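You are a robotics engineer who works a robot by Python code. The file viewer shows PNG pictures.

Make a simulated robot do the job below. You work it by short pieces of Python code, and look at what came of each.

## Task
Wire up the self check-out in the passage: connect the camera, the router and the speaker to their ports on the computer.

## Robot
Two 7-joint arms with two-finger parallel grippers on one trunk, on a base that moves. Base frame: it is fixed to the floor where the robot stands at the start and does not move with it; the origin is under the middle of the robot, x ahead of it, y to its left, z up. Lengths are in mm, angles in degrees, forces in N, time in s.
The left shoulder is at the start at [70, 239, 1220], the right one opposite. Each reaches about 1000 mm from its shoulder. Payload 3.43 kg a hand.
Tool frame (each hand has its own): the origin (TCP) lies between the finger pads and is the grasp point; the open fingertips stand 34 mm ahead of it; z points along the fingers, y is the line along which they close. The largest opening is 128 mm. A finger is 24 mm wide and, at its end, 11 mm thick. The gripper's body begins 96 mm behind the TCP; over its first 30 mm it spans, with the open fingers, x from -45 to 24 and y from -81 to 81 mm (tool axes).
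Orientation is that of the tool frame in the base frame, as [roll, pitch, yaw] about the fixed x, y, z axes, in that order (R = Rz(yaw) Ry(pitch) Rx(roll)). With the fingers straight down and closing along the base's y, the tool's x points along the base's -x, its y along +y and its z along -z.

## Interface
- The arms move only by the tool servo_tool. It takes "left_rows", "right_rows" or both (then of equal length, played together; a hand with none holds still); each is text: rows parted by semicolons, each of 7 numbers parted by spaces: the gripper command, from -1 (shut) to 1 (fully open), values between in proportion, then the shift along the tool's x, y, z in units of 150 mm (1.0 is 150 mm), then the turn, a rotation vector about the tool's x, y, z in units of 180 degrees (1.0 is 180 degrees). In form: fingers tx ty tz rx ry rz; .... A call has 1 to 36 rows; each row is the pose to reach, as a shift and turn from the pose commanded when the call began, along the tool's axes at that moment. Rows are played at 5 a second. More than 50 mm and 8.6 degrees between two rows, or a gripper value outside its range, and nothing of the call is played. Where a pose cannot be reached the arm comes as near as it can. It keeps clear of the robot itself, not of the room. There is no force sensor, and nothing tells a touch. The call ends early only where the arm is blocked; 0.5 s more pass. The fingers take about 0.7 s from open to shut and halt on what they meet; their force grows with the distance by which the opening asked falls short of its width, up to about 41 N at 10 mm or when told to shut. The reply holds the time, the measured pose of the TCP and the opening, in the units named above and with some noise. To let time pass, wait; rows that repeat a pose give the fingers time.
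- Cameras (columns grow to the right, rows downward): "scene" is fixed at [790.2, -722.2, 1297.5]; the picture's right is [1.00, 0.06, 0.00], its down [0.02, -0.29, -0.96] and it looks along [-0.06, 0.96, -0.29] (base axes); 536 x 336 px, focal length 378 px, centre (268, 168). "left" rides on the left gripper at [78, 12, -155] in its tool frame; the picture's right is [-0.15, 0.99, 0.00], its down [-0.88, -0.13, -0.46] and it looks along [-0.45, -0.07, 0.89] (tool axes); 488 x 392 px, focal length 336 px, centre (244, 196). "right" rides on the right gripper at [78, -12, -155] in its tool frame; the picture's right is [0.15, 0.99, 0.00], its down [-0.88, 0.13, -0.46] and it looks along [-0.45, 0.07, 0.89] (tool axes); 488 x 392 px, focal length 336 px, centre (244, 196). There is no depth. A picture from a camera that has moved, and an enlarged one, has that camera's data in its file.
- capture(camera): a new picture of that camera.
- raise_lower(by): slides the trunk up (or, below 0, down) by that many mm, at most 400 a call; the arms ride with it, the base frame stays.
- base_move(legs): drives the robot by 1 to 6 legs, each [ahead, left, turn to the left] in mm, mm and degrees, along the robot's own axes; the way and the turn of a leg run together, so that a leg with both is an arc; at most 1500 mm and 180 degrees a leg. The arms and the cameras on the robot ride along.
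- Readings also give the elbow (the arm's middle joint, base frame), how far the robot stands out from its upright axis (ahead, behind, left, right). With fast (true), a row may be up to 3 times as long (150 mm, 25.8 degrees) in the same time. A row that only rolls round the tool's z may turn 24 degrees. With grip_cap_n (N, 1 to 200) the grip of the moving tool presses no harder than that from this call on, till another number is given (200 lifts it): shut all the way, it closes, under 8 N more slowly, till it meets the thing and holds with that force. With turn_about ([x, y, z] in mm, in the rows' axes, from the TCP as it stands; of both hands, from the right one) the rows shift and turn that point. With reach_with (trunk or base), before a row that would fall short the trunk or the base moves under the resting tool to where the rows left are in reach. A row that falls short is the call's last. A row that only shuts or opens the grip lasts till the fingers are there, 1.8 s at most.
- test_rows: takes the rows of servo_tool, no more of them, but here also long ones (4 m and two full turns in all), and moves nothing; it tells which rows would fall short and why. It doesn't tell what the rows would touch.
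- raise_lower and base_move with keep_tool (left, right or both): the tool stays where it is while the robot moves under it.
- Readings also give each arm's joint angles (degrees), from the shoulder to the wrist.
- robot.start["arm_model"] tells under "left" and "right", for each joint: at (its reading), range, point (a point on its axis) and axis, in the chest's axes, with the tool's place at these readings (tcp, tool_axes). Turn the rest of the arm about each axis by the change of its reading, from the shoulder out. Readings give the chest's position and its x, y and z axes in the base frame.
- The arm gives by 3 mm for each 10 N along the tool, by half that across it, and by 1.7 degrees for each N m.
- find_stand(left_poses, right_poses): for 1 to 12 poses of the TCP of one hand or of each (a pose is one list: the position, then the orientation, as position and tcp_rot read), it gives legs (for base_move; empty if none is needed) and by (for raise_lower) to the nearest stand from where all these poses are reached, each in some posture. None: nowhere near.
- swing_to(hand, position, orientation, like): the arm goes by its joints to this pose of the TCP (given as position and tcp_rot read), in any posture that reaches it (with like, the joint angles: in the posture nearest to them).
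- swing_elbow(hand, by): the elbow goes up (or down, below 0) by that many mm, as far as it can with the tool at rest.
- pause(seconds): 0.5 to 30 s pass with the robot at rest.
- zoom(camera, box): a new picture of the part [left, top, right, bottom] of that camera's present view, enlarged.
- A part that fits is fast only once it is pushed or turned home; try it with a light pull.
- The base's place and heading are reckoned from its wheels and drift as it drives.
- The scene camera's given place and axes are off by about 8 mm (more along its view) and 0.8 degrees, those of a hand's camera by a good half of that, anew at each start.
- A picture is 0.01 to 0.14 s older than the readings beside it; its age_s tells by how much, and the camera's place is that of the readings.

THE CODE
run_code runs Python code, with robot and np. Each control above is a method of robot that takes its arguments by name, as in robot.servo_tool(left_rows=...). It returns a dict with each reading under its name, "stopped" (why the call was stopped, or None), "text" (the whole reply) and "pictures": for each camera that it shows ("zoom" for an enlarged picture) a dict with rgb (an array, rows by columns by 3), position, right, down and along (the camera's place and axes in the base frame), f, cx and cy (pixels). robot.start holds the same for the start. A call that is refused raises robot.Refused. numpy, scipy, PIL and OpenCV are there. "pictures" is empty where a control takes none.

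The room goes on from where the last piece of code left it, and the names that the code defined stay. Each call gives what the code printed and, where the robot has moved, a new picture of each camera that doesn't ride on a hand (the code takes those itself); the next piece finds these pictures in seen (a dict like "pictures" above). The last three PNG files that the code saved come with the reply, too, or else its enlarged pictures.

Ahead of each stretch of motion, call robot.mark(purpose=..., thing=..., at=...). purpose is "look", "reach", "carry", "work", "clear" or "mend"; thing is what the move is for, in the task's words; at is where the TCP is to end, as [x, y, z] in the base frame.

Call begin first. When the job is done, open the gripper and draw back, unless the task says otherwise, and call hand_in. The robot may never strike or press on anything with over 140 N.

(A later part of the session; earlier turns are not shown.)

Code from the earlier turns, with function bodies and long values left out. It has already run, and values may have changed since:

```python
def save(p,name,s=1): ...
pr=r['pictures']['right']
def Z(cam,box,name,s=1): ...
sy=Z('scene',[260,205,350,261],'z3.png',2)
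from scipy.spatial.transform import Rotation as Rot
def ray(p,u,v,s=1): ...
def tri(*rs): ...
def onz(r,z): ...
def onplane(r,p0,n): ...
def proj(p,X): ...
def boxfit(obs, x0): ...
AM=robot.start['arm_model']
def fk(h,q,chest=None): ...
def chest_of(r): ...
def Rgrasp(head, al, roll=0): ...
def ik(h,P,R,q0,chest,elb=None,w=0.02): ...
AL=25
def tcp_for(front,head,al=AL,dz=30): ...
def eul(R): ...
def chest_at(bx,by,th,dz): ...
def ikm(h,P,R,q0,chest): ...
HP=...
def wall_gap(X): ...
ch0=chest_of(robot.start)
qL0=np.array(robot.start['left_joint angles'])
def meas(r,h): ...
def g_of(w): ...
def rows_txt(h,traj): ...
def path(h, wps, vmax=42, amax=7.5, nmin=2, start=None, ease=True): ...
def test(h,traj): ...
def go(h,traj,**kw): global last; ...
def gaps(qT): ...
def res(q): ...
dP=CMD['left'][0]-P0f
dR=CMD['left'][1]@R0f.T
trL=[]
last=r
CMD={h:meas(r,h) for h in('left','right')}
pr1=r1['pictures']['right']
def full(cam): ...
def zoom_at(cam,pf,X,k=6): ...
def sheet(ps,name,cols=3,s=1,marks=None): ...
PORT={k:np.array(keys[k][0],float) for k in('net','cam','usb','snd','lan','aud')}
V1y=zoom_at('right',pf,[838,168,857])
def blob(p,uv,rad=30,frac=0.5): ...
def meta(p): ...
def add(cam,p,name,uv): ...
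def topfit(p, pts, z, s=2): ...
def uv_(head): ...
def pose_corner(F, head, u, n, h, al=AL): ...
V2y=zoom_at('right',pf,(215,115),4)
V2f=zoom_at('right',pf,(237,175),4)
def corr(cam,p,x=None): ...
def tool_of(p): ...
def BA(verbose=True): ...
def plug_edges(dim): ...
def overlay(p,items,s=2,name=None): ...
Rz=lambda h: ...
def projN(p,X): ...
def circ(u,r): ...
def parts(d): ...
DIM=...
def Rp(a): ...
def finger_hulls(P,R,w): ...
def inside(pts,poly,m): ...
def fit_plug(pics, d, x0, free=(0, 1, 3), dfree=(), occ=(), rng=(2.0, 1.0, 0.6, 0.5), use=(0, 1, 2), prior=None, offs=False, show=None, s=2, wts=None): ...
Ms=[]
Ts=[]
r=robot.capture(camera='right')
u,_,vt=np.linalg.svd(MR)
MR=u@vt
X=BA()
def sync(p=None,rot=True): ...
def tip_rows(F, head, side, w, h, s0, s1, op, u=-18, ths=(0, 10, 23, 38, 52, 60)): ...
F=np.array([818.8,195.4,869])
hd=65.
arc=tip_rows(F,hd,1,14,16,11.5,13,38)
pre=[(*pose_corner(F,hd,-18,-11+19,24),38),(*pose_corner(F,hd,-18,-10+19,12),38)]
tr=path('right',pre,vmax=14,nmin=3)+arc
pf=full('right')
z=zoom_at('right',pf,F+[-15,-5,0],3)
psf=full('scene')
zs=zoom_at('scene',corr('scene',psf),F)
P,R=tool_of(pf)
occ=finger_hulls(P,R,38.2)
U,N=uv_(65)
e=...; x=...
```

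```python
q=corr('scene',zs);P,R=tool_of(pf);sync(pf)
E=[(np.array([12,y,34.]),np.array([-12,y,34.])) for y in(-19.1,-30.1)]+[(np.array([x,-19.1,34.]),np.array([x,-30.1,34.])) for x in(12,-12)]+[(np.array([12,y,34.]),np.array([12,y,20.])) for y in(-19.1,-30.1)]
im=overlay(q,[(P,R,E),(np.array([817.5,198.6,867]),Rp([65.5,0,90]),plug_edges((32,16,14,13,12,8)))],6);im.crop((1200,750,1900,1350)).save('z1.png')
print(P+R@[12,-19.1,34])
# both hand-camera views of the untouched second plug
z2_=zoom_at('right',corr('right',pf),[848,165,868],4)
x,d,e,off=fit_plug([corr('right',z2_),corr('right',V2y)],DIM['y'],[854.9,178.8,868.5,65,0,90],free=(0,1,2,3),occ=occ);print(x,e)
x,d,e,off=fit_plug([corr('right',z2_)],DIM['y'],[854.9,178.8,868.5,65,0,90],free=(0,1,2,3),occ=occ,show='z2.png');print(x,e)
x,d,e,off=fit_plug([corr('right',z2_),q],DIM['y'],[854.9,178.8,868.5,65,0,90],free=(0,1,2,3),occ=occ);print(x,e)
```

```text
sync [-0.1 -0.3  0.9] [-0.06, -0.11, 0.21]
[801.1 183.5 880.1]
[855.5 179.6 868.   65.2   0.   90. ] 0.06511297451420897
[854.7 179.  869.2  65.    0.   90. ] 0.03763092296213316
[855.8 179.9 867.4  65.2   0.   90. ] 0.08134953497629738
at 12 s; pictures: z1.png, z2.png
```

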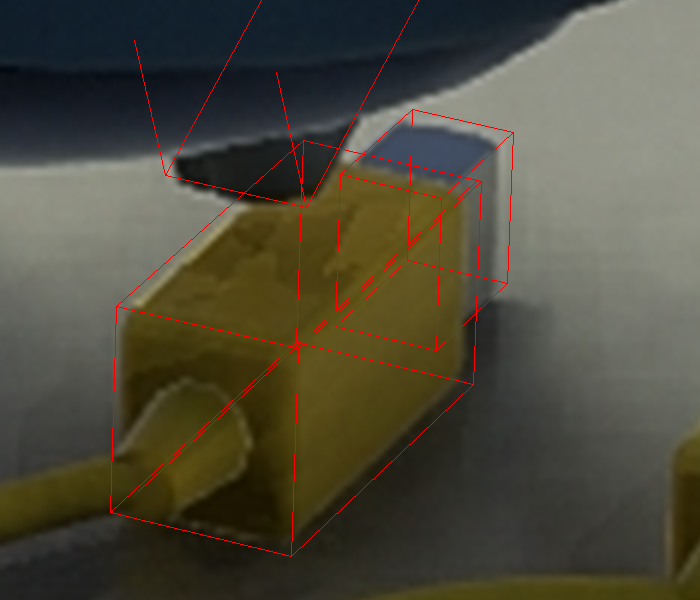

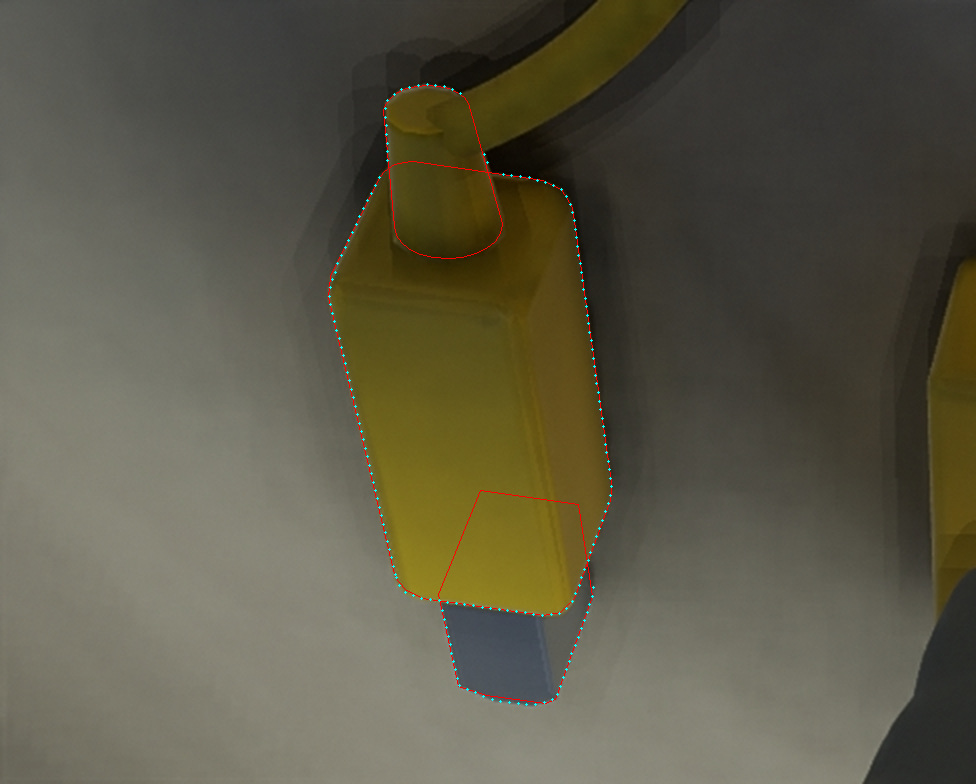

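```python
ZT=859.3
F=np.array([817.4,198.3,867.3]);hd=65.4
arc=tip_rows(F,hd,1,14,16,9.3,11.3,38,ths=(0,8,18,29,41,53,63))
pc=lambda n,h:(*pose_corner(F,hd,-18,n+19,h),38)
tr=[pc(0,21),pc(-9,20),pc(-11,15),pc(-11,10),pc(-9.5,9.2)]+arc
robot.mark(purpose='mend',thing='network cable plug: roll it onto its wide side',at=[float(x) for x in tr[-1][0]])
go('right',tr)
pf=sync();z=zoom_at('right',corr('right',pf),F+[-15,-5,0],3);save(z,'z1.png',2)
psf=full('scene');zs=zoom_at('scene',corr('scene',psf),F);save(zs,'z2.png',2)
```

```text
t 15.1 stopped None | pos [781.2 190.9 912.4] err [-0.2 -0.2 -0.4] rot err [-0.1 -0.2 -0.3] w 38.2 
 q [76.5, 28.7, -88.7, 112.9, -118.9, 70.1, -140.2] elb [775.1, -235.2, 1137.5] chest [221.7, 21.5, 1226.9]
sync [1.1 0.7 0.4] [-0.05, -0.11, -0.15]
at 15 s; pictures: scene, z1.png, z2.png
```

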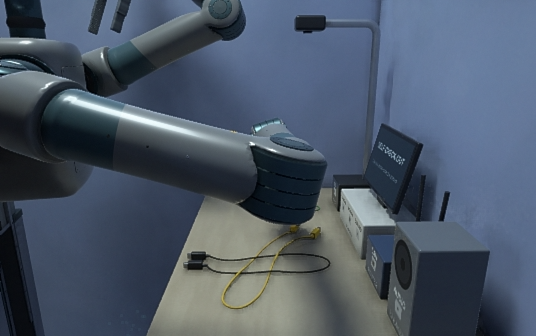

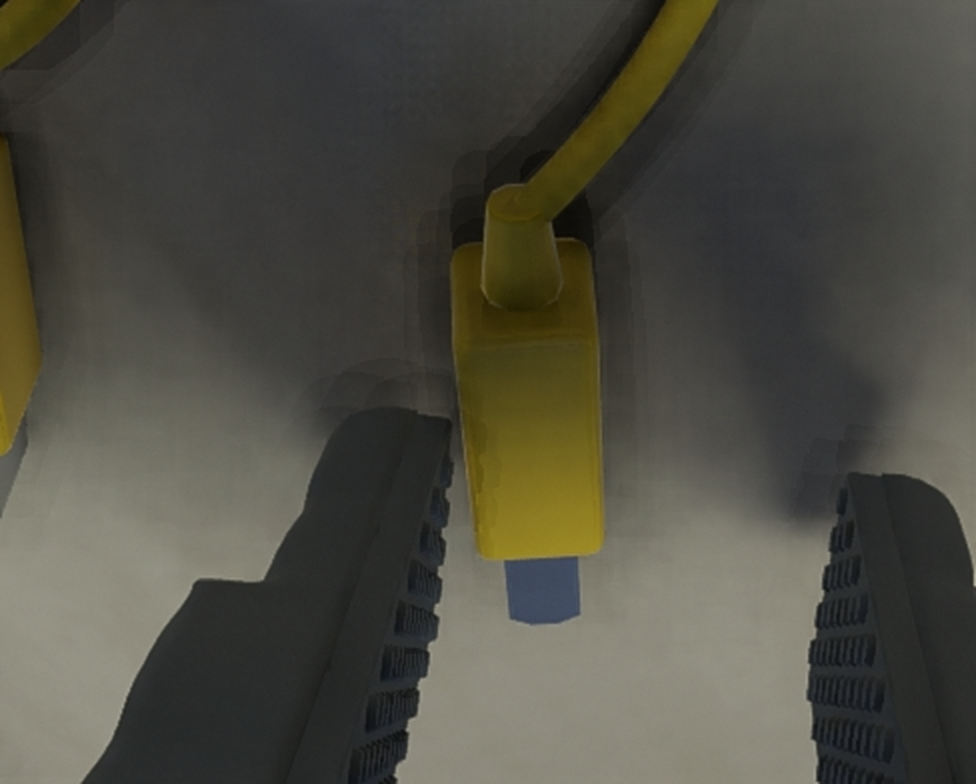

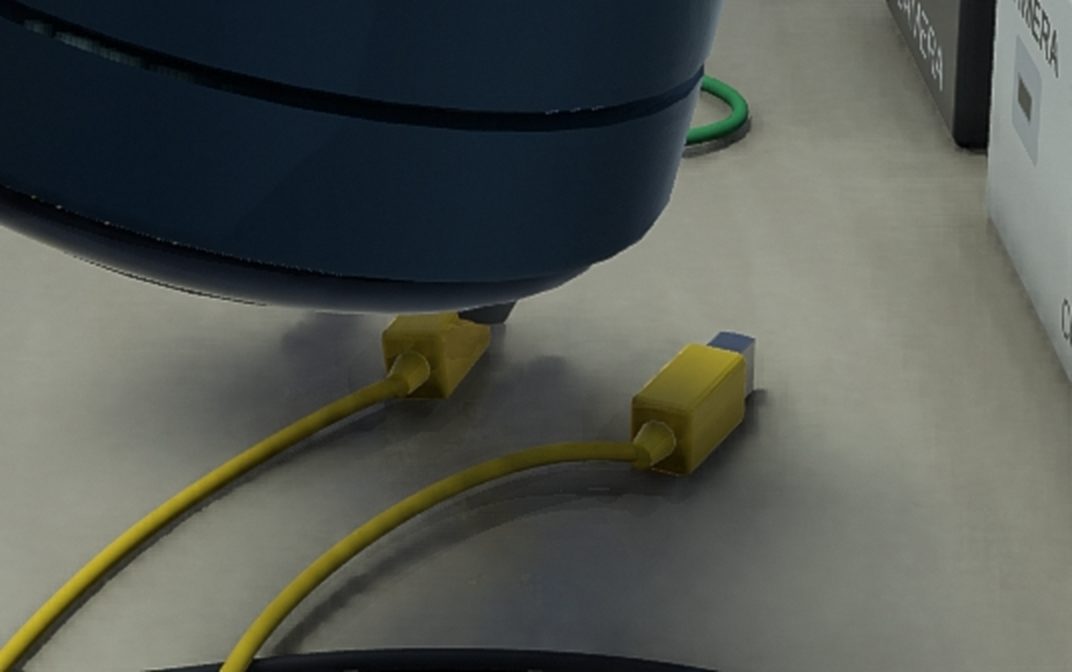

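```python
P,R=tool_of(pf);occ=finger_hulls(P,R,38.2);U,N=uv_(65.4)
for roll,z0 in((90,867.5),(0,866.5)):
    x,d,e,off=fit_plug([corr('right',z)],DIM['y'],[*(F+21*N)[:2],z0,75,0,roll],free=(0,1,3),occ=occ,rng=(4,3,2,1,.6));print(x,e,(x[:3]-F)@N,(x[:3]-F)@U)
x,d,e,off=fit_plug([corr('right',z)],DIM['y'],[*(F+21*N)[:2],867.5,75,0,90],free=(0,1,2,3,4,5),occ=occ,rng=(4,3,2,1,.6));print(x,e)
now=robot.zoom(camera='scene',box=[260,205,350,261])['pictures']['zoom']
sheet([{'rgb':(now['rgb'].astype(float)+sy['rgb'])/2}],'z1.png',s=2)
now2=robot.zoom(camera='scene',box=[200,215,340,315])['pictures']['zoom'];save(now2,'z2.png',2)
save(pf,'z3.png',2)
```

```text
[803.2 211.5 867.5  74.    0.   90. ] 0.25032503559280794 18.369515567351396 6.120009945905292
[801.9 205.2 866.5  68.2   0.    0. ] 0.15197790874913514 16.96549501285552 -0.18569172980160178
[802.7 206.9 864.2  70.5  10.8  81.5] 0.04516553437779082
at 15 s; pictures: z1.png, z2.png, z3.png
```

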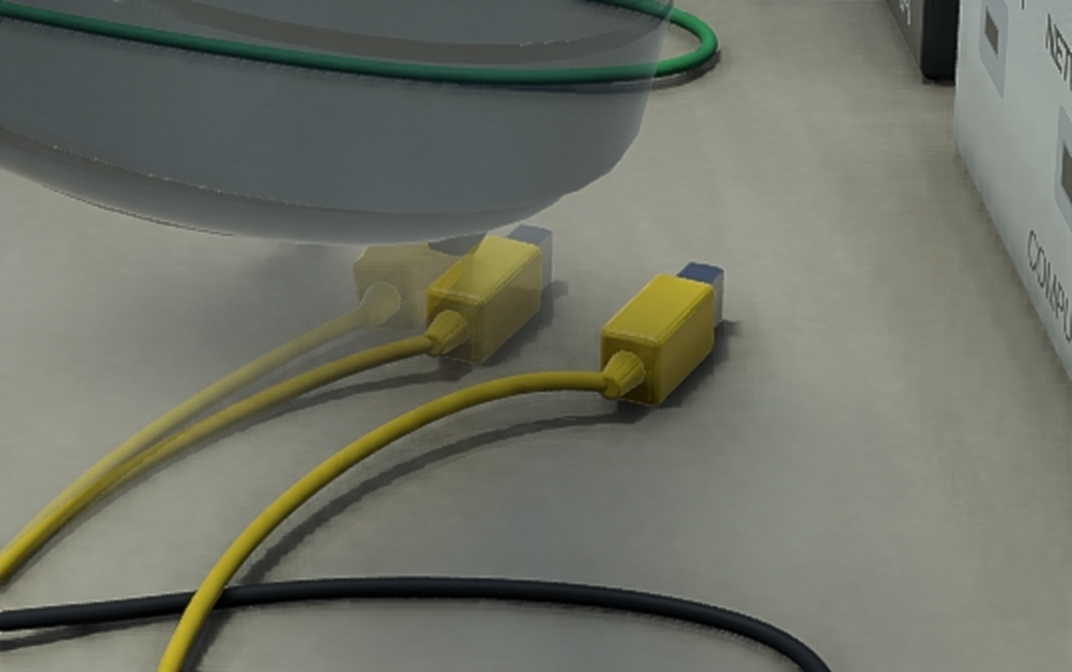

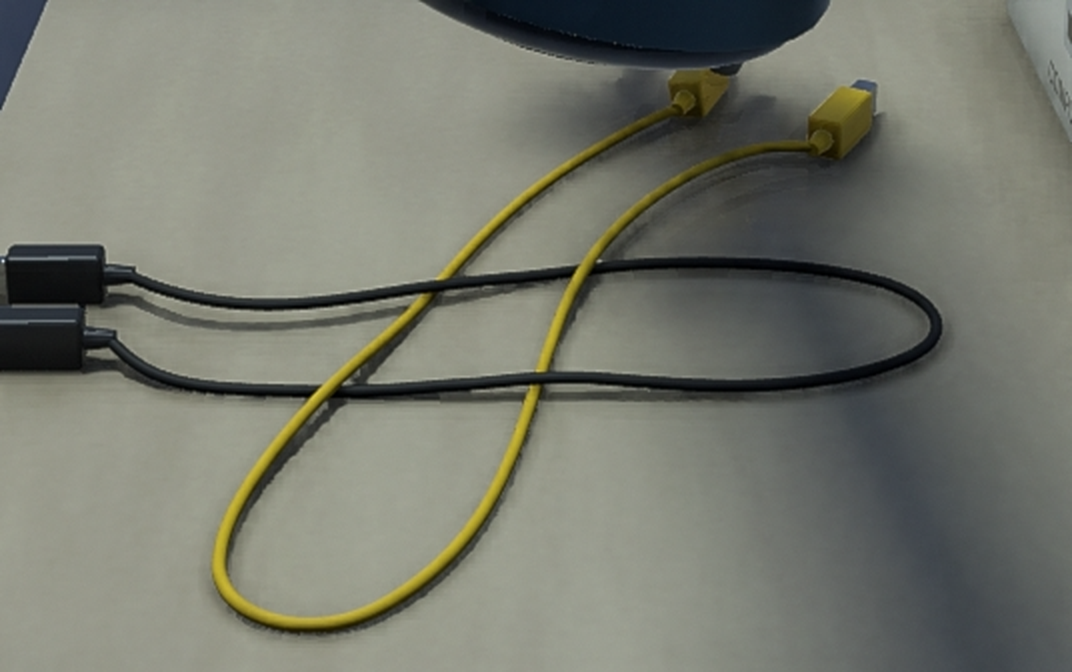

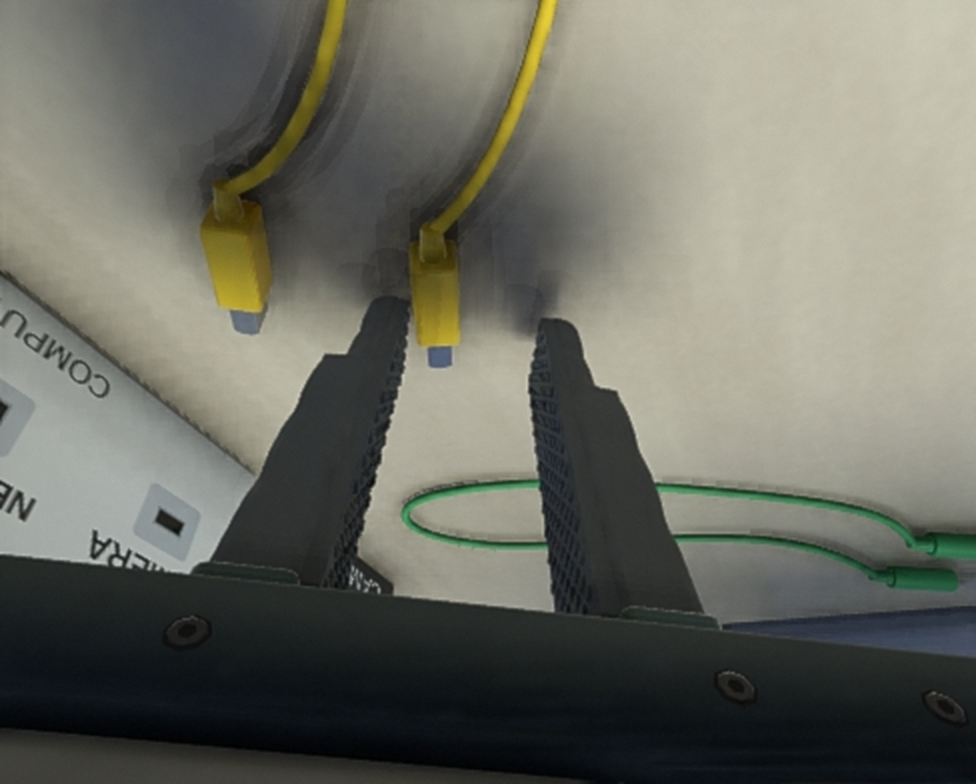

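```python
F=np.array([802.2,205.8,867.3]);hd=69
P,R=pose_corner(F,hd,-21,-3,13)
tr=path('right',[(P,R,42)],vmax=7,nmin=3)
robot.mark(purpose='mend',thing='network cable plug: pinch it to roll it',at=[float(x) for x in P])
go('right',tr)
pf=sync();z=zoom_at('right',corr('right',pf),F+[-3,-15,0],3)
P,R=tool_of(pf);occ=finger_hulls(P,R,42)
x,d,e,off=fit_plug([corr('right',z)],DIM['y'],[*F,69,0,90],free=(0,1,2,3,4,5),occ=occ,rng=(5,4,3,2,1,.6),show='z1.png');print(x,e)
```

```text
t 16.8 stopped None | pos [795.6 180.2 906. ] err [-0.6 -1.7 -2.2] rot err [ 0.2  0.2 -0.2] w 42.0 
 q [76.4, 30.8, -88.8, 111.0, -116.0, 66.8, -147.8] elb [772.2, -249.9, 1137.9] chest [221.8, 21.6, 1226.9]
sync [-1.1 -2.5 -0.7] [0.2, 0.25, 0.07]
[801.5 206.9 868.4  73.5  -0.9  89.9] 0.038953829909576985
at 17 s; pictures: scene, z1.png
```

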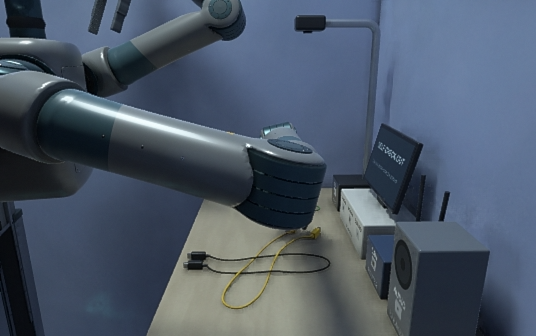

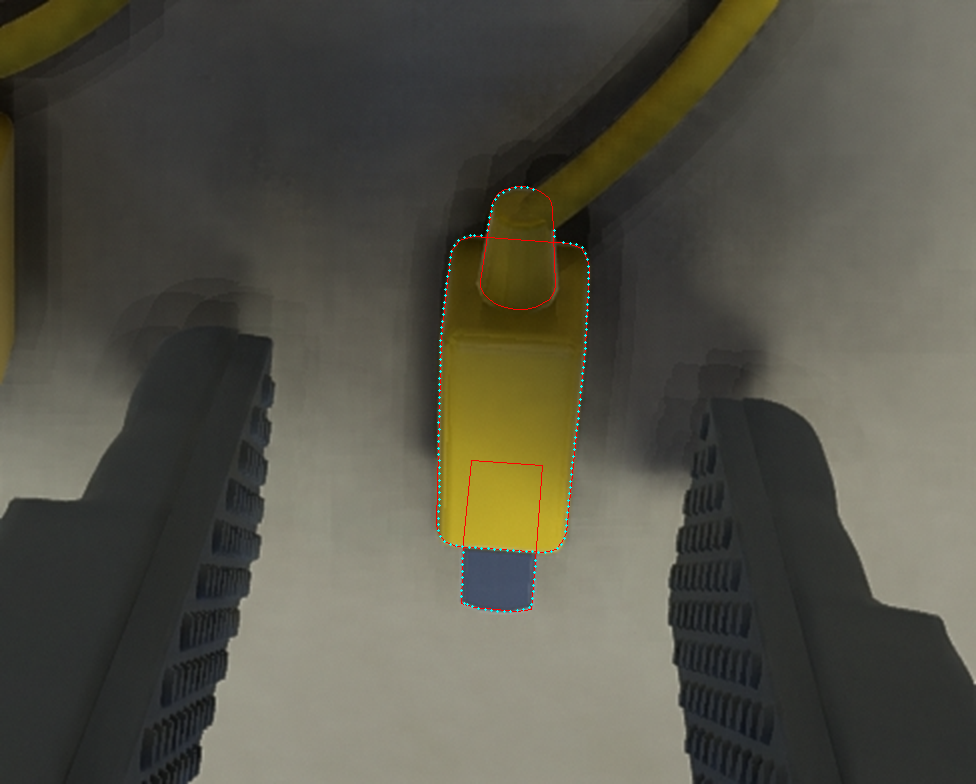

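```python
chN=chest_of(last);qR=np.array(last['right_joint angles'])
def hand_pts(P,R): return P+HP@R.T
for hd_ in (73,60,40,10):
  for roll in(-58,58):
    R=Rgrasp(hd_,AL,roll);U,N=uv_(hd_)
    Rpl=Rp([hd_,0,roll]);Fp=np.array([800,207,ZT+13]);R0=Rgrasp(0,AL)
    P=Fp+Rpl@(np.array([-21,0,1])-R0@[12,0,34])
    s=ikm('right',P,R,qR,chN);pts=fk('right',s[0],chN)[2]
    print(hd_,roll,s[0].round(0),round(s[1],1),'elb',s[2].round(0),'wr',pts[5].round(0),'min h',(hand_pts(P,R)[:8,2]-ZT).min().round(0))
z2_=zoom_at('right',corr('right',pf),[848,165,868],4)
x,d,e,off=fit_plug([corr('right',z2_)],DIM['y'],[854.9,178.8,868.5,65,0,90],free=(0,1,2,3),occ=occ);print(x,e)
r=robot.capture(camera='left');save(r['pictures']['left'],'z1.png',2)
```

```text
73 -58 [  93.   -2. -134.  119. -151.   99. -109.] 0.0 elb [ 752.  -14. 1230.] wr [ 560.  150. 1005.] min h 5.0
73 58 [  43.   14.  -26.   77.  -90.  101. -172.] 48.3 elb [ 677. -176.  940.] wr [ 933.   23. 1035.] min h 5.0
60 -58 [  92.   -7. -131.  111. -138.  104. -104.] 0.0 elb [ 734.   22. 1224.] wr [ 554.  206. 1005.] min h 5.0
60 58 [  38.   17.  -26.   81.  -90.   91. -172.] 7.0 elb [ 660. -207.  922.] wr [ 917.   -7. 1010.] min h 5.0
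40 -58 [  92.  -15. -130.   96. -119.  106.  -99.] 0.0 elb [ 703.   70. 1223.] wr [ 568.  290. 1005.] min h 5.0
40 58 [  46.   39.  -59.   99.  -80.   47. -154.] 0.0 elb [ 686. -336.  994.] wr [ 842.  -36. 1005.] min h 5.0
10 -58 [  88.  -23. -130.   65.  -99.  111.  -99.] 0.0 elb [ 664.  114. 1193.] wr [ 641.  395. 1005.] min h 5.0
10 58 [  32.   36.  -51.  119. -140.   46.  -95.] 0.0 elb [ 627. -342.  931.] wr [ 715.  -24. 1005.] min h 5.0
[855.3 177.2 869.1  65.1   0.   90. ] 0.031801432013716026
at 17 s; pictures: z1.png
```

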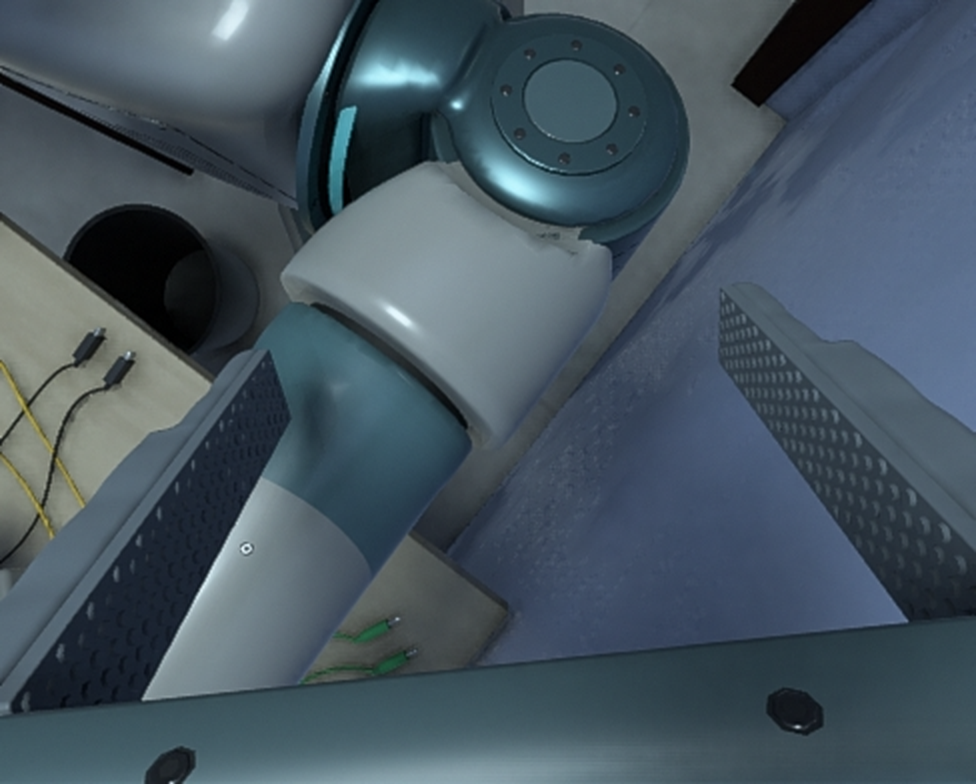

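```python
CMD['right']=(CMD['right'][0]+[0.2,1.6,-0.15],Rot.from_rotvec(np.radians([-0.11,-0.1,-0.03])).as_matrix()@CMD['right'][1])
qL=np.array(last['left_joint angles'])
def plugR(head,beta,roll=0): return Rp([head,-beta,roll])
RV0=np.c_[[0,0,1],[0,1,0],[-1,0,0]].astype(float);print(np.linalg.det(RV0))
def vise_pose(F,head,beta,roll=0,gap=4):
    Rb=plugR(head,beta,roll);return np.array(F)+Rb@[gap+34,0,0],Rb@RV0
def hold_pose(F,head,beta,u=-26,w=-6,al=AL,n=0):
    # right hand: low fingertip corner at (u,w) in the plug's frame
    Rb=plugR(head,beta);R=Rb@Rgrasp(0,al);return np.array(F)+Rb@[u,n,w]-R@[12,0,34.],R
def seg_table_gap(pts):
    # clearance of elbow-wrist line to the table's front edge
    L=np.linspace(pts[3],pts[5],30);xe=543-0.092*L[:,1];return np.min(np.hypot(np.maximum(0,xe-L[:,0]),np.maximum(0,L[:,2]-ZT)))
for F_,h_,b_ in [((660,110,990),85,10),((660,110,980),85,20),((640,110,990),90,15),((680,110,990),90,15),((610,100,980),150,10),((630,100,980),155,0),((620,110,970),140,10)]:
    print(F_,h_,b_)
    q0=np.array([30,0,0,100,-90,80,90.])
    for roll in(0,-90):
        P,R=vise_pose(F_,h_,b_,roll)
        best=min((ikm('left',P,R,np.r_[q0[:6],j],chN) for j in(-90,0,90)),key=lambda s:s[1]-0.01*s[3]);pts=fk('left',best[0],chN)[2]
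        print('  L',roll,best[0].round(0),round(best[1],1),'elb',pts[3].round(0),'wr',pts[5].round(0),'table',seg_table_gap(pts).round(0),'wall',wall_gap(pts[[3,5]]).round(0))
    P,R=hold_pose(F_,h_,b_);s=ikm('right',P,R,qR if h_<100 else np.array([75,40,-90,120,-80,85,110.]),chN);print('  R',s[0].round(0),round(s[1],1),s[2].round(0))
```

```text
1.0
(660, 110, 990) 85 10
  L 0 [ 29.  17. -26. 105. -73.  86. -56.] 0.0 elb [392. 445. 880.] wr [ 684.  379. 1037.] table 72.0 wall [ 50. 141.]
  L -90 [  29.   16.  -24.  105.  -74.   88. -146.] 0.0 elb [392. 438. 877.] wr [ 684.  379. 1038.] table 69.0 wall [ 58. 141.]
  R [  97.   49. -103.  143. -113.   51. -145.] 0.0 [ 740. -380. 1258.]
(660, 110, 980) 85 20
  L 0 [ 34.  19. -31. 108. -78.  86. -51.] 0.0 elb [409. 469. 903.] wr [ 683.  367. 1074.] table 86.0 wall [ 28. 153.]
  L -90 [  34.   19.  -30.  108.  -78.   87. -141.] 0.0 elb [409. 468. 903.] wr [ 683.  366. 1074.] table 86.0 wall [ 29. 154.]
  R [ 110.   49. -129.  144. -140.   29. -127.] 4.9 [ 728. -388. 1308.]
(640, 110, 990) 90 15
  L 0 [ 26.  17. -23. 115. -81.  86. -48.] 0.0 elb [370. 445. 870.] wr [ 640.  375. 1061.] table 86.0 wall [ 49. 142.]
  L -90 [  26.   17.  -22.  115.  -81.   86. -138.] 0.0 elb [370. 443. 869.] wr [ 640.  375. 1061.] table 85.0 wall [ 50. 142.]
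  R [ 116.   45. -131.  144. -126.   28. -136.] 5.7 [ 729. -363. 1349.]
(680, 110, 990) 90 15
  L 0 [ 30.  16. -24. 107. -80.  86. -50.] 0.0 elb [400. 441. 883.] wr [ 680.  375. 1061.] table 76.0 wall [ 55. 145.]
  L -90 [  30.   16.  -24.  107.  -81.   86. -140.] 0.0 elb [400. 439. 882.] wr [ 680.  375. 1061.] table 75.0 wall [ 57. 145.]
  R [ 112.   49. -124.  139. -113.   30. -153.] 0.0 [ 726. -387. 1321.]
(610, 100, 980) 150 10
  L 0 [ -13.   12.  -30.  144. -155.   45.  -17.] 41.9 elb [120. 318. 810.] wr [399. 237. 983.] table 174.0 wall [155. 259.]
  L -90 [ -13.   12.  -30.  144. -155.   45. -107.] 42.0 elb [121. 318. 810.] wr [399. 237. 983.] table 174.0 wall [155. 259.]
  R [ 79.  41. -81. 120. -68.  76. 124.] 0.0 [ 761. -321. 1166.]
(630, 100, 980) 155 0
  L 0 [ -23.   -2.  -23.  144. -145.   42.  -38.] 3.8 elb [ 82. 198. 823.] wr [384. 215. 976.] table 182.0 wall [271. 279.]
  L -90 [ -23.   -2.  -23.  144. -145.   42. -128.] 3.9 elb [ 82. 198. 823.] wr [384. 215. 976.] table 182.0 wall [271. 279.]
  R [ 83.  36. -82. 119. -72.  82. 125.] 0.0 [ 773. -290. 1190.]
(620, 110, 970) 140 10
  L 0 [   3.   31.  -39.  144. -151.   41.    1.] 15.1 elb [187. 475. 850.] wr [ 424.  288. 1003.] table 171.0 wall [  3. 210.]
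  L -90 [   3.   31.  -39.  144. -151.   41.  -89.] 15.1 elb [188. 475. 850.] wr [ 424.  288. 1003.] table 171.0 wall [  3. 210.]
  R [ 79.  43. -82. 122. -72.  70. 133.] 0.0 [ 755. -336. 1165.]
at 17 s; pictures: none, as the robot has not moved
```

```python
for F_,h_,b_ in [((700,110,970),100,5),((700,110,980),100,12),((720,110,980),100,10),((720,120,990),95,10),((700,130,980),95,10),((720,100,990),105,10),((690,50,970),140,5),((670,40,970),135,10),((660,20,970),140,10)]:
    print(F_,h_,b_)
    P,R=vise_pose(F_,h_,b_,0)
    s=ik('left',P,R,np.array([20,0,0,100,-80,80,-50.]),chN,elb=np.array([330,330,800.]),w=0.02);pts=fk('left',s[0],chN)[2]
    print('  L',s[0].round(0),round(s[1],1),'elb',pts[3].round(0),'wr',pts[5].round(0),'table',seg_table_gap(pts).round(0),'wall',wall_gap(pts[[3,5]]).round(0))
    P,R=hold_pose(F_,h_,b_);s=ikm('right',P,R,qR if h_<120 else np.array([75,40,-90,120,-80,85,110.]),chN);print('  R',s[0].round(0),round(s[1],1),s[2].round(0))
    if h_<120:
        s=ik('right',P,R,s[0],chN,elb=np.array([760,-300,1160.]));print('  R low elbow',s[0].round(0),round(s[1],1),s[2].round(0))
```

```text
(700, 110, 970) 100 5
  L [ 18.   2.  -8. 107. -89.  91. -56.] 0.0 elb [360. 334. 830.] wr [653. 379. 994.] table 48.0 wall [159. 139.]
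  R [ 128.   30. -147.  131.  -92.   14. -172.] 12.3 [ 721. -275. 1439.]
  R low elbow [ 128.   30. -147.  131.  -92.   14. -172.] 12.3 [ 721. -275. 1439.]
(700, 110, 980) 100 12
  L [ 21.   2.  -8. 111. -95.  96. -49.] 0.0 elb [381. 337. 840.] wr [ 654.  374. 1037.] table 60.0 wall [158. 144.]
  R [ 126.   35. -147.  132.  -96.   10. -172.] 13.4 [ 722. -311. 1419.]
  R low elbow [ 126.   35. -147.  132.  -96.   10. -172.] 13.4 [ 722. -311. 1418.]
(720, 110, 980) 100 10
  L [ 23.   2.  -9. 106. -94.  94. -52.] 0.0 elb [391. 338. 844.] wr [ 673.  376. 1027.] table 53.0 wall [157. 143.]
  R [ 127.   34. -147.  130.  -95.   11. -172.] 22.7 [ 722. -302. 1424.]
  R low elbow [ 127.   34. -147.  130.  -95.   11. -172.] 22.7 [ 722. -302. 1423.]
(720, 120, 990) 95 10
  L [ 26.   1.  -7. 102. -90.  99. -53.] 0.1 elb [414. 343. 857.] wr [ 697.  389. 1037.] table 50.0 wall [154. 132.]
  R [ 127.   35. -144.  130.  -90.   14. -172.] 7.8 [ 720. -307. 1424.]
  R low elbow [ 123.   38. -139.  130.  -91.   19. -172.] 7.9 [ 726. -325. 1400.]
(700, 130, 980) 95 10
  L [ 23.   2.  -6. 105. -89. 101. -53.] 0.0 elb [396. 343. 847.] wr [ 677.  399. 1027.] table 52.0 wall [153. 121.]
  R [ 115.   41. -128.  131.  -96.   27. -169.] 0.0 [ 739. -337. 1355.]
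  R low elbow [  95.   48. -102.  131.  -97.   47. -172.] 0.5 [ 745. -372. 1249.]
(720, 100, 990) 105 10
  L [ 21.   2. -10. 112. -97.  89. -47.] 0.0 elb [379. 334. 838.] wr [ 650.  361. 1037.] table 61.0 wall [160. 157.]
  R [ 127.   35. -147.  132.  -99.   11. -172.] 42.9 [ 718. -309. 1426.]
  R low elbow [ 127.   35. -147.  132.  -99.   11. -172.] 42.9 [ 718. -309. 1426.]
(690, 50, 970) 140 5
  L [   4.   14.  -38.  135. -151.   44.  -10.] 0.1 elb [234. 364. 809.] wr [481. 226. 994.] table 131.0 wall [118. 277.]
  R [ 80.  49. -81. 116. -70.  77. 122.] 0.0 [ 739. -377. 1180.]
(670, 40, 970) 135 10
  L [   5.   12.  -36.  138. -145.   55.  -13.] 0.1 elb [245. 356. 808.] wr [ 479.  231. 1018.] table 144.0 wall [127. 272.]
  R [ 78.  54. -80. 120. -68.  72. 125.] 0.0 [ 720. -410. 1172.]
(660, 20, 970) 140 10
  L [   6.   14.  -47.  141. -164.   53.    3.] 0.1 elb [250. 367. 811.] wr [ 453.  194. 1018.] table 160.0 wall [116. 307.]
  R [ 78.  55. -80. 120. -66.  75. 119.] 0.0 [ 715. -418. 1174.]
at 17 s; pictures: none, as the robot has not moved
```

```python
chU=(chN[0]+[0,0,100],chN[1])
for F_,h_,b_ in [((700,130,965),88,5),((690,125,965),85,5),((680,120,965),85,0),((690,50,960),140,5),((670,50,960),140,10)]:
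    print(F_,h_,b_)
    P,R=vise_pose(F_,h_,b_,0)
    s=ik('left',P,R,np.array([20,0,0,100,-80,80,-50.]),chU,elb=np.array([330,330,900.]),w=0.02);pts=fk('left',s[0],chU)[2]
    print('  L',s[0].round(0),round(s[1],1),'elb',pts[3].round(0),'wr',pts[5].round(0),'table',seg_table_gap(pts).round(0),'wall',wall_gap(pts[[3,5]]).round(0))
    if F_[0]==690 and h_==85: qV1=s[0]
    P,R=hold_pose(F_,h_,b_)
    s=ik('right',P,R,qR if h_<120 else np.array([75,40,-90,120,-80,85,110.]),chU,elb=np.array([760,-300,1230.]));print('  R',s[0].round(0),round(s[1],1),s[2].round(0))
A=fk('left',qL,chU)[0];B=fk('left',qV1,chU)[0]
for t in np.linspace(0,1,11):
    P,R,pts=fk('left',qL+(qV1-qL)*t,chU);H=hand_pts(P,R);dl=np.linalg.norm(np.cross(P-A,(B-A)/np.linalg.norm(B-A)))
    print(round(t,1),P.round(0),'off line',dl.round(0),'elb',pts[3].round(0),'wr',pts[5].round(0),'wall',wall_gap(H).min().round(0),wall_gap(pts[[3,5]]).round(0),'ohcam',np.linalg.norm(np.r_[H,pts[5:6]]-[800,385,1375],axis=1).min().round(0))
```

```text
(700, 130, 965) 88 5
  L [ 21.   2.  -7.  83. -87. 104. -77.] 0.0 elb [381. 338. 940.] wr [710. 403. 989.] table 98.0 wall [157. 120.]
  R [  76.   45.  -97.  129. -118.   55. -160.] 0.0 [ 746. -351. 1244.]
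(690, 125, 965) 85 5
  L [ 22.   2.  -8.  83. -86. 106. -77.] 0.0 elb [384. 337. 941.] wr [714. 397. 989.] table 99.0 wall [158. 126.]
  R [  76.   45.  -98.  132. -122.   56. -153.] 0.0 [ 746. -352. 1245.]
(680, 120, 965) 85 0
  L [ 20.   2.  -9.  81. -82. 104. -79.] 0.0 elb [372. 335. 935.] wr [704. 393. 965.] table 88.0 wall [159. 129.]
  R [  75.   42.  -95.  133. -119.   64. -153.] 0.0 [ 751. -335. 1238.]
(690, 50, 960) 140 5
  L [   1.   20.  -44.  121. -145.   23.  -19.] 0.1 elb [197. 396. 917.] wr [481. 226. 984.] table 131.0 wall [ 83. 277.]
  R [ 75.  48. -91. 112. -77.  67. 116.] 0.0 [ 735. -373. 1244.]
(670, 50, 960) 140 10
  L [   0.   21.  -45.  126. -154.   31.  -10.] 0.1 elb [190. 402. 919.] wr [ 463.  224. 1008.] table 160.0 wall [ 76. 278.]
  R [ 76.  49. -96. 113. -72.  62. 112.] 0.0 [ 733. -382. 1252.]
0.0 [ 288.  320. 1488.] off line 0.0 elb [ 602.  316. 1496.] wr [ 347.  387. 1706.] wall 60.0 [197. 104.] ohcam 460.0
0.1 [ 315.  299. 1509.] off line 39.0 elb [ 620.  331. 1435.] wr [ 417.  400. 1697.] wall 66.0 [184.  98.] ohcam 425.0
0.2 [ 357.  281. 1525.] off line 85.0 elb [ 630.  344. 1372.] wr [ 488.  412. 1672.] wall 75.0 [172.  92.] ohcam 373.0
0.3 [ 415.  264. 1531.] off line 134.0 elb [ 630.  353. 1307.] wr [ 559.  422. 1631.] wall 89.0 [163.  87.] ohcam 312.0
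0.4 [ 484.  249. 1518.] off line 179.0 elb [ 621.  359. 1243.] wr [ 624.  431. 1573.] wall 106.0 [156.  84.] ohcam 240.0
0.5 [ 558.  236. 1482.] off line 213.0 elb [ 602.  362. 1180.] wr [ 680.  436. 1500.] wall 113.0 [151.  83.] ohcam 162.0
0.6 [ 627.  223. 1420.] off line 228.0 elb [ 574.  362. 1120.] wr [ 724.  438. 1413.] wall 119.0 [149.  85.] ohcam 97.0
0.7 [ 684.  210. 1333.] off line 218.0 elb [ 537.  359. 1065.] wr [ 752.  436. 1314.] wall 132.0 [148.  90.] ohcam 74.0
0.8 [ 719.  196. 1223.] off line 177.0 elb [ 493.  354. 1016.] wr [ 761.  428. 1208.] wall 152.0 [150.  99.] ohcam 67.0
0.9 [ 724.  180. 1099.] off line 104.0 elb [441. 346. 974.] wr [ 749.  415. 1098.] wall 176.0 [153. 110.] ohcam 180.0
1.0 [693. 163. 968.] off line 0.0 elb [384. 337. 941.] wr [714. 397. 989.] wall 202.0 [158. 126.] ohcam 304.0
at 17 s; pictures: none, as the robot has not moved
```

```python
F=np.array([801.2,208.2,867.3]);hd=73.5
P,R=pose_corner(F,hd,-26,0,3)
tr=path('right',[(P,R,24)],vmax=6,nmin=3)+[(P,R,0)]
robot.mark(purpose='reach',thing='network cable plug (first end)',at=[float(x) for x in P])
go('right',tr)
pf=full('right');z=zoom_at('right',corr('right',pf),F+[-3,-12,0],3)
def in_hand(pics_h,d,x0,extra=(),**kw):
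    P,R=tool_of(pics_h[0]);occ=finger_hulls(P,R,last['right_width'])
    x,d,e,off=fit_plug([corr('right',p) for p in pics_h]+list(extra),d,x0,occ=occ,**kw)
    Rb=Rp(x[3:]);print('plug',x,'res',round(e,3),'in tool',R.T@(x[:3]-P));return R.T@(x[:3]-P),R.T@Rb,x
h1=in_hand([z],DIM['y'],[*F,hd,0,90],free=(0,1,2,3,4,5),rng=(3,2,1,.6),show='z1.png',prior=(3,3,1,3,3,3))
qM=np.array([20,-1,-7,118,-86,100,-55.])
A=fk('left',qL,chU)[0];B=fk('left',qM,chU)[0]
for t in np.linspace(0,1,11):
    P,R,pts=fk('left',qL+(qM-qL)*t,chU);H=hand_pts(P,R);dl=np.linalg.norm(np.cross(P-A,(B-A)/np.linalg.norm(B-A)))
    print(round(t,1),P.round(0),'off line',dl.round(0),'elb',pts[3].round(0),'wr',pts[5].round(0),'wall',wall_gap(H).min().round(0),wall_gap(pts[[3,5]]).round(0),'ohcam',np.linalg.norm(np.r_[H,pts[5:6]]-[800,385,1375],axis=1).min().round(0))
```

```text
t 18.5 stopped None | pos [794.1 180.1 897.9] err [ 1.3  0.2 -0.3] rot err [ 0.3  0.1 -0.1] w 12.5 
 q [75.9, 31.3, -89.5, 110.2, -114.7, 64.8, -153.4] elb [770.4, -256.2, 1134.4] chest [221.8, 21.5, 1226.9]
plug [801.1 207.3 869.   73.8   0.3  89.9] res 0.041 in tool [-13.9   0.   39.3]
0.0 [ 288.  320. 1488.] off line 0.0 elb [ 602.  316. 1496.] wr [ 347.  387. 1706.] wall 60.0 [197. 104.] ohcam 460.0
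0.1 [ 310.  294. 1491.] off line 26.0 elb [ 621.  329. 1434.] wr [ 402.  395. 1684.] wall 72.0 [186. 102.] ohcam 427.0
0.2 [ 341.  268. 1493.] off line 54.0 elb [ 631.  339. 1370.] wr [ 455.  401. 1652.] wall 86.0 [176. 100.] ohcam 384.0
0.3 [ 380.  245. 1490.] off line 81.0 elb [ 631.  347. 1304.] wr [ 504.  405. 1612.] wall 104.0 [169. 100.] ohcam 337.0
0.4 [ 426.  224. 1479.] off line 105.0 elb [ 622.  350. 1238.] wr [ 548.  407. 1563.] wall 124.0 [164. 101.] ohcam 289.0
0.5 [ 476.  204. 1455.] off line 121.0 elb [ 602.  351. 1174.] wr [ 585.  407. 1508.] wall 147.0 [162. 104.] ohcam 240.0
0.6 [ 526.  187. 1418.] off line 127.0 elb [ 574.  349. 1114.] wr [ 614.  404. 1445.] wall 156.0 [162. 110.] ohcam 194.0
0.7 [ 571.  170. 1366.] off line 120.0 elb [ 536.  344. 1059.] wr [ 633.  398. 1378.] wall 170.0 [164. 118.] ohcam 163.0
0.8 [ 606.  155. 1301.] off line 97.0 elb [ 491.  336. 1010.] wr [ 642.  388. 1308.] wall 190.0 [168. 129.] ohcam 159.0
0.9 [ 628.  139. 1224.] off line 57.0 elb [439. 326. 969.] wr [ 640.  374. 1236.] wall 213.0 [174. 142.] ohcam 182.0
1.0 [ 633.  122. 1139.] off line 0.0 elb [381. 314. 936.] wr [ 627.  357. 1164.] wall 240.0 [181. 159.] ohcam 226.0
at 19 s; pictures: scene, z1.png
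```

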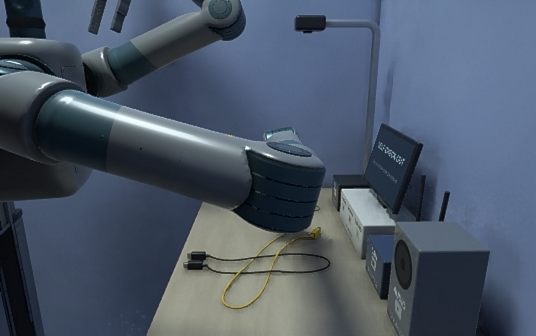

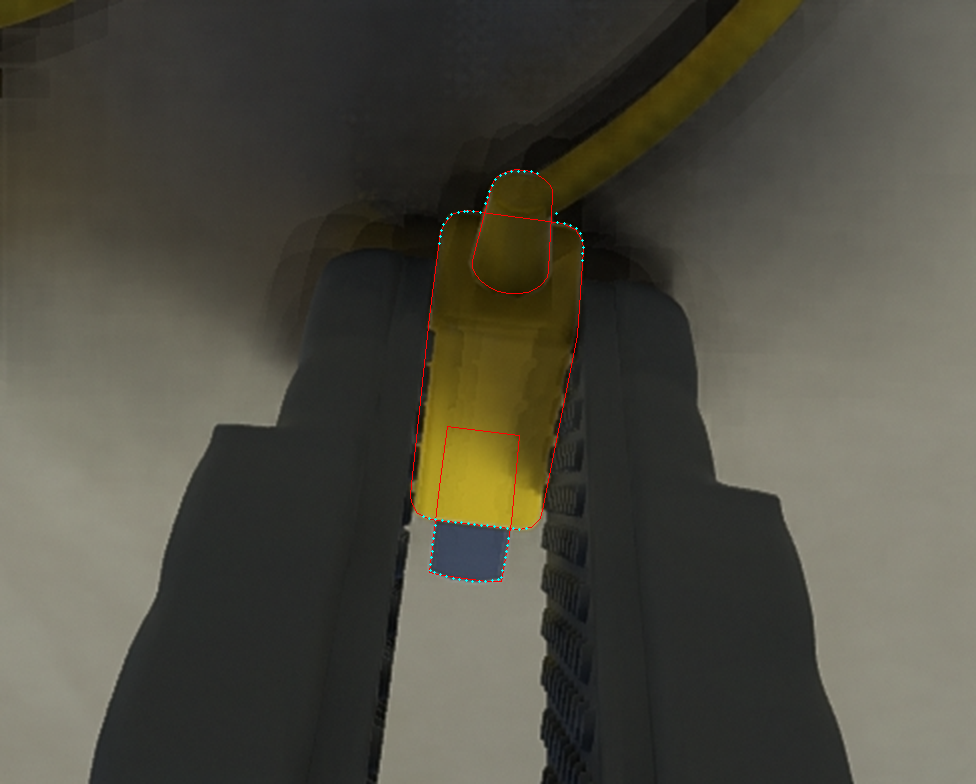

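```python
robot.mark(purpose='carry',thing='network cable plug (first end)',at=[float(x) for x in CMD['right'][0]+[0,0,100]])
c0=np.array(last['chest position'])
r=robot.raise_lower(by=100);last=r
dz=np.array(r['chest position'])-c0;print(dz,r['right_position'],r['stopped'],r['right_width'])
CMD['right']=(CMD['right'][0]+[0,0,100],CMD['right'][1]);CMD['left']=meas(r,'left')
chU=chest_of(r)
P,R,_=fk('left',qM,chU)
robot.mark(purpose='reach',thing='network cable plug: second hand to turn it',at=[float(x) for x in P])
r=robot.swing_to(hand='left',position=[float(x) for x in P],orientation=[float(x) for x in eul(R)],like=[float(x) for x in qM]);last=r
print(r['text']);CMD['left']=(P,R)
sheet([full('left'),full('right')],'z1.png',cols=2,s=1.6)
```

```text
[ 0.9 -0.4 98. ] [792.8, 179.7, 998.3] None 12.6
time: 22.8
left_position: [323.3, 188.7, 1545.1]
left_tcp_rot: [163.1, -61.9, -128.4]
left_width: 128.1
left_joint angles: [91.1, 8.0, -17.5, 122.4, -13.1, 81.3, -2.3]
left_elbow: [594.4, 445.5, 1368.4]
right_position: [792.4, 180.3, 999.4]
right_tcp_rot: [179.9, 25.1, -106.8]
right_width: 12.6
right_joint angles: [76.1, 31.3, -89.8, 110.3, -114.8, 64.6, -153.2]
right_elbow: [772.3, -254.3, 1236.5]
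trunk travel left (down, up): [-809.0, 131.0]
robot x, y, heading: [213.0, 17.7, 18.0]
stands out: [640.0, 299.0, 357.0, 499.0]
chest position: [222.7, 23.5, 1328.6]
chest axes: [[0.9503, 0.3114, -0.0042], [-0.3114, 0.9503, -0.0002], [0.0039, 0.0015, 1.0]]
stopped (left hand): the arm was blocked; the commanded pose is now the measured one
at 23 s; pictures: scene, z1.png
```

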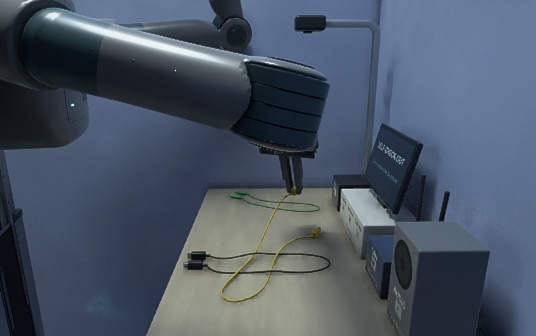

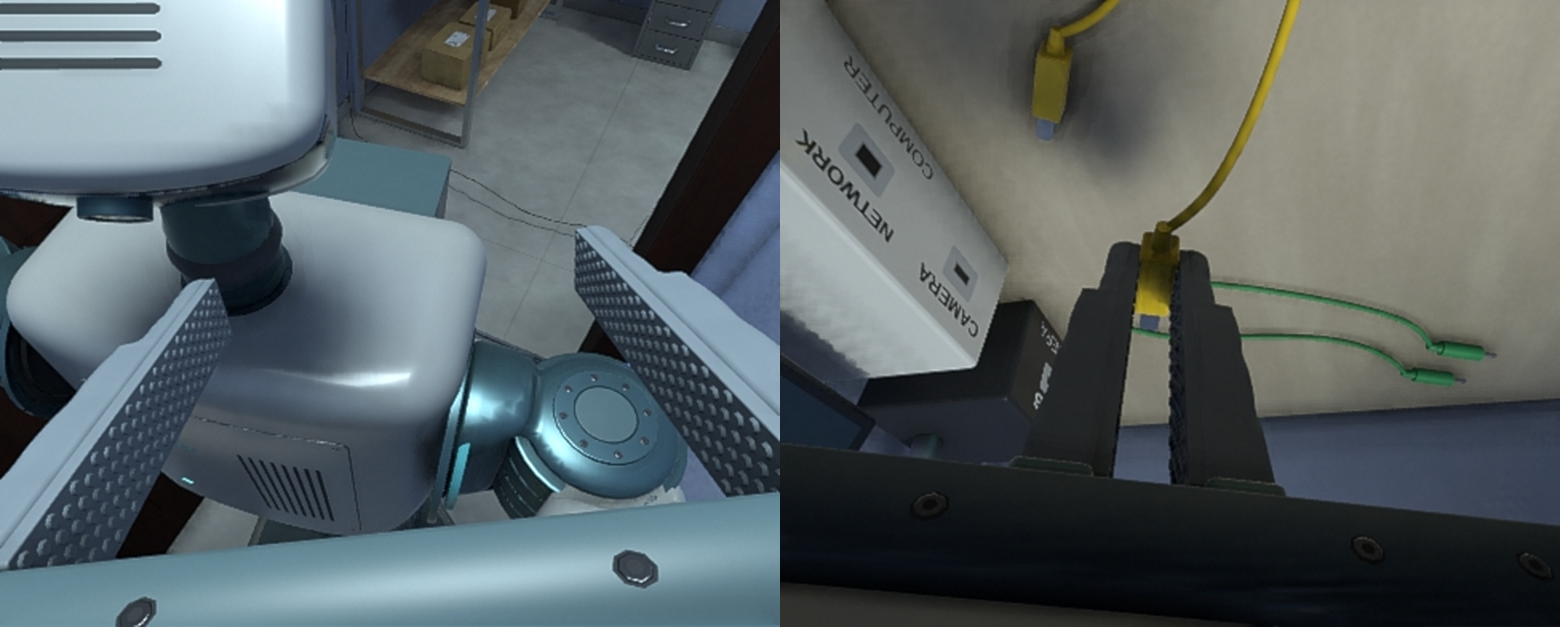

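```python
CMD['left']=meas(last,'left');qL2=np.array(last['left_joint angles']);chU=chest_of(last)
P,R,pts=fk('left',qL2,chU);print(P,pts[[1,3,5]],wall_gap(pts[[3,5]]))
def jac(h,q,ch):
    P,R,_=fk(h,q,ch);J=np.zeros((6,7))
    for i in range(7):
        d=np.zeros(7);d[i]=.01;p,r,_=fk(h,q+d,ch);J[:,i]=np.r_[p-P,Rot.from_matrix(r@R.T).as_rotvec()*300]/.01
    return P,R,J
def sim(h,q,traj,ch,sub=3,off=None):
    rg=np.array(AM[h]['range']);q=np.array(q,float);out=[]
    for Pt,Rt,_ in traj:
        if off is not None: Pt=Pt-off[0];Rt=off[1].T@Rt
        for it in range(sub+3):
            P,R,J=jac(h,q,ch);e=np.r_[Pt-P,Rot.from_matrix(Rt@R.T).as_rotvec()*300]/max(1,sub-it)
            q=np.clip(q+J.T@np.linalg.solve(J@J.T+1e-3*np.eye(6),e),rg[:,0],rg[:,1])
        out.append(q.copy())
    return np.array(out)
print('tuck pred',sim('left',qL0,trL,ch0,off=(dP,dR))[-1],'actual [110.1, -12.2, 22.8, 123.5, -0.2, 111.8, 53.7]')
qa=np.array([101.7,22.9,-59.8,115.9,-63.0,115.0,-77.9]);Pa,Ra,_=fk('right',qa,chN)
Pb,Rb_,_=fk('right',np.array([79.3,30.9,-87.2,110.6,-113.7,69.8,-145.2]),chN)
t_=path('right',[(Pb+[-45,-25,130],Rgrasp(53.3,18),50),(Pb,Rb_,38)],start=(Pa,Ra,128))
print('approach pred',sim('right',qa,t_,chN)[-1],'actual [79.3, 30.9, -87.2, 110.6, -113.7, 69.8, -145.2]')
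for zz in(1368,1350,1330,1310):
    s=ik('left',P,R,qL2,chU,elb=np.array([600,445-(1368-zz)*2.5,zz]),w=.05);print(s[0].round(0),s[2])
Z('scene',[150,0,330,113],'z1.png',2);
```

```text
[ 318.2  188.2 1546.1] [[ 209.8  271.5 1328.9]
 [ 598.1  451.3 1368.1]
 [ 495.7  301.  1653.2]] [ 61.5 203.1]
tuck pred [116.9 -23.   35.9 123.3   1.3 112.2  71.5] actual [110.1, -12.2, 22.8, 123.5, -0.2, 111.8, 53.7]
approach pred [  68.1   29.1  -72.3  110.6 -118.2   80.8 -150.7] actual [79.3, 30.9, -87.2, 110.6, -113.7, 69.8, -145.2]
[ 91.   7. -17. 122. -14.  82.  -1.] [ 600.7  445.9 1366.3]
[ 89.   1. -11. 122. -17.  84.   7.] [ 617.4  404.8 1355.2]
[ 88.  -7.  -5. 122. -21.  87.  15.] [ 630.9  354.7 1347.9]
[ 88. -14.   1. 122. -24.  90.  24.] [ 637.9  303.7 1346.3]
at 23 s; pictures: z1.png
```

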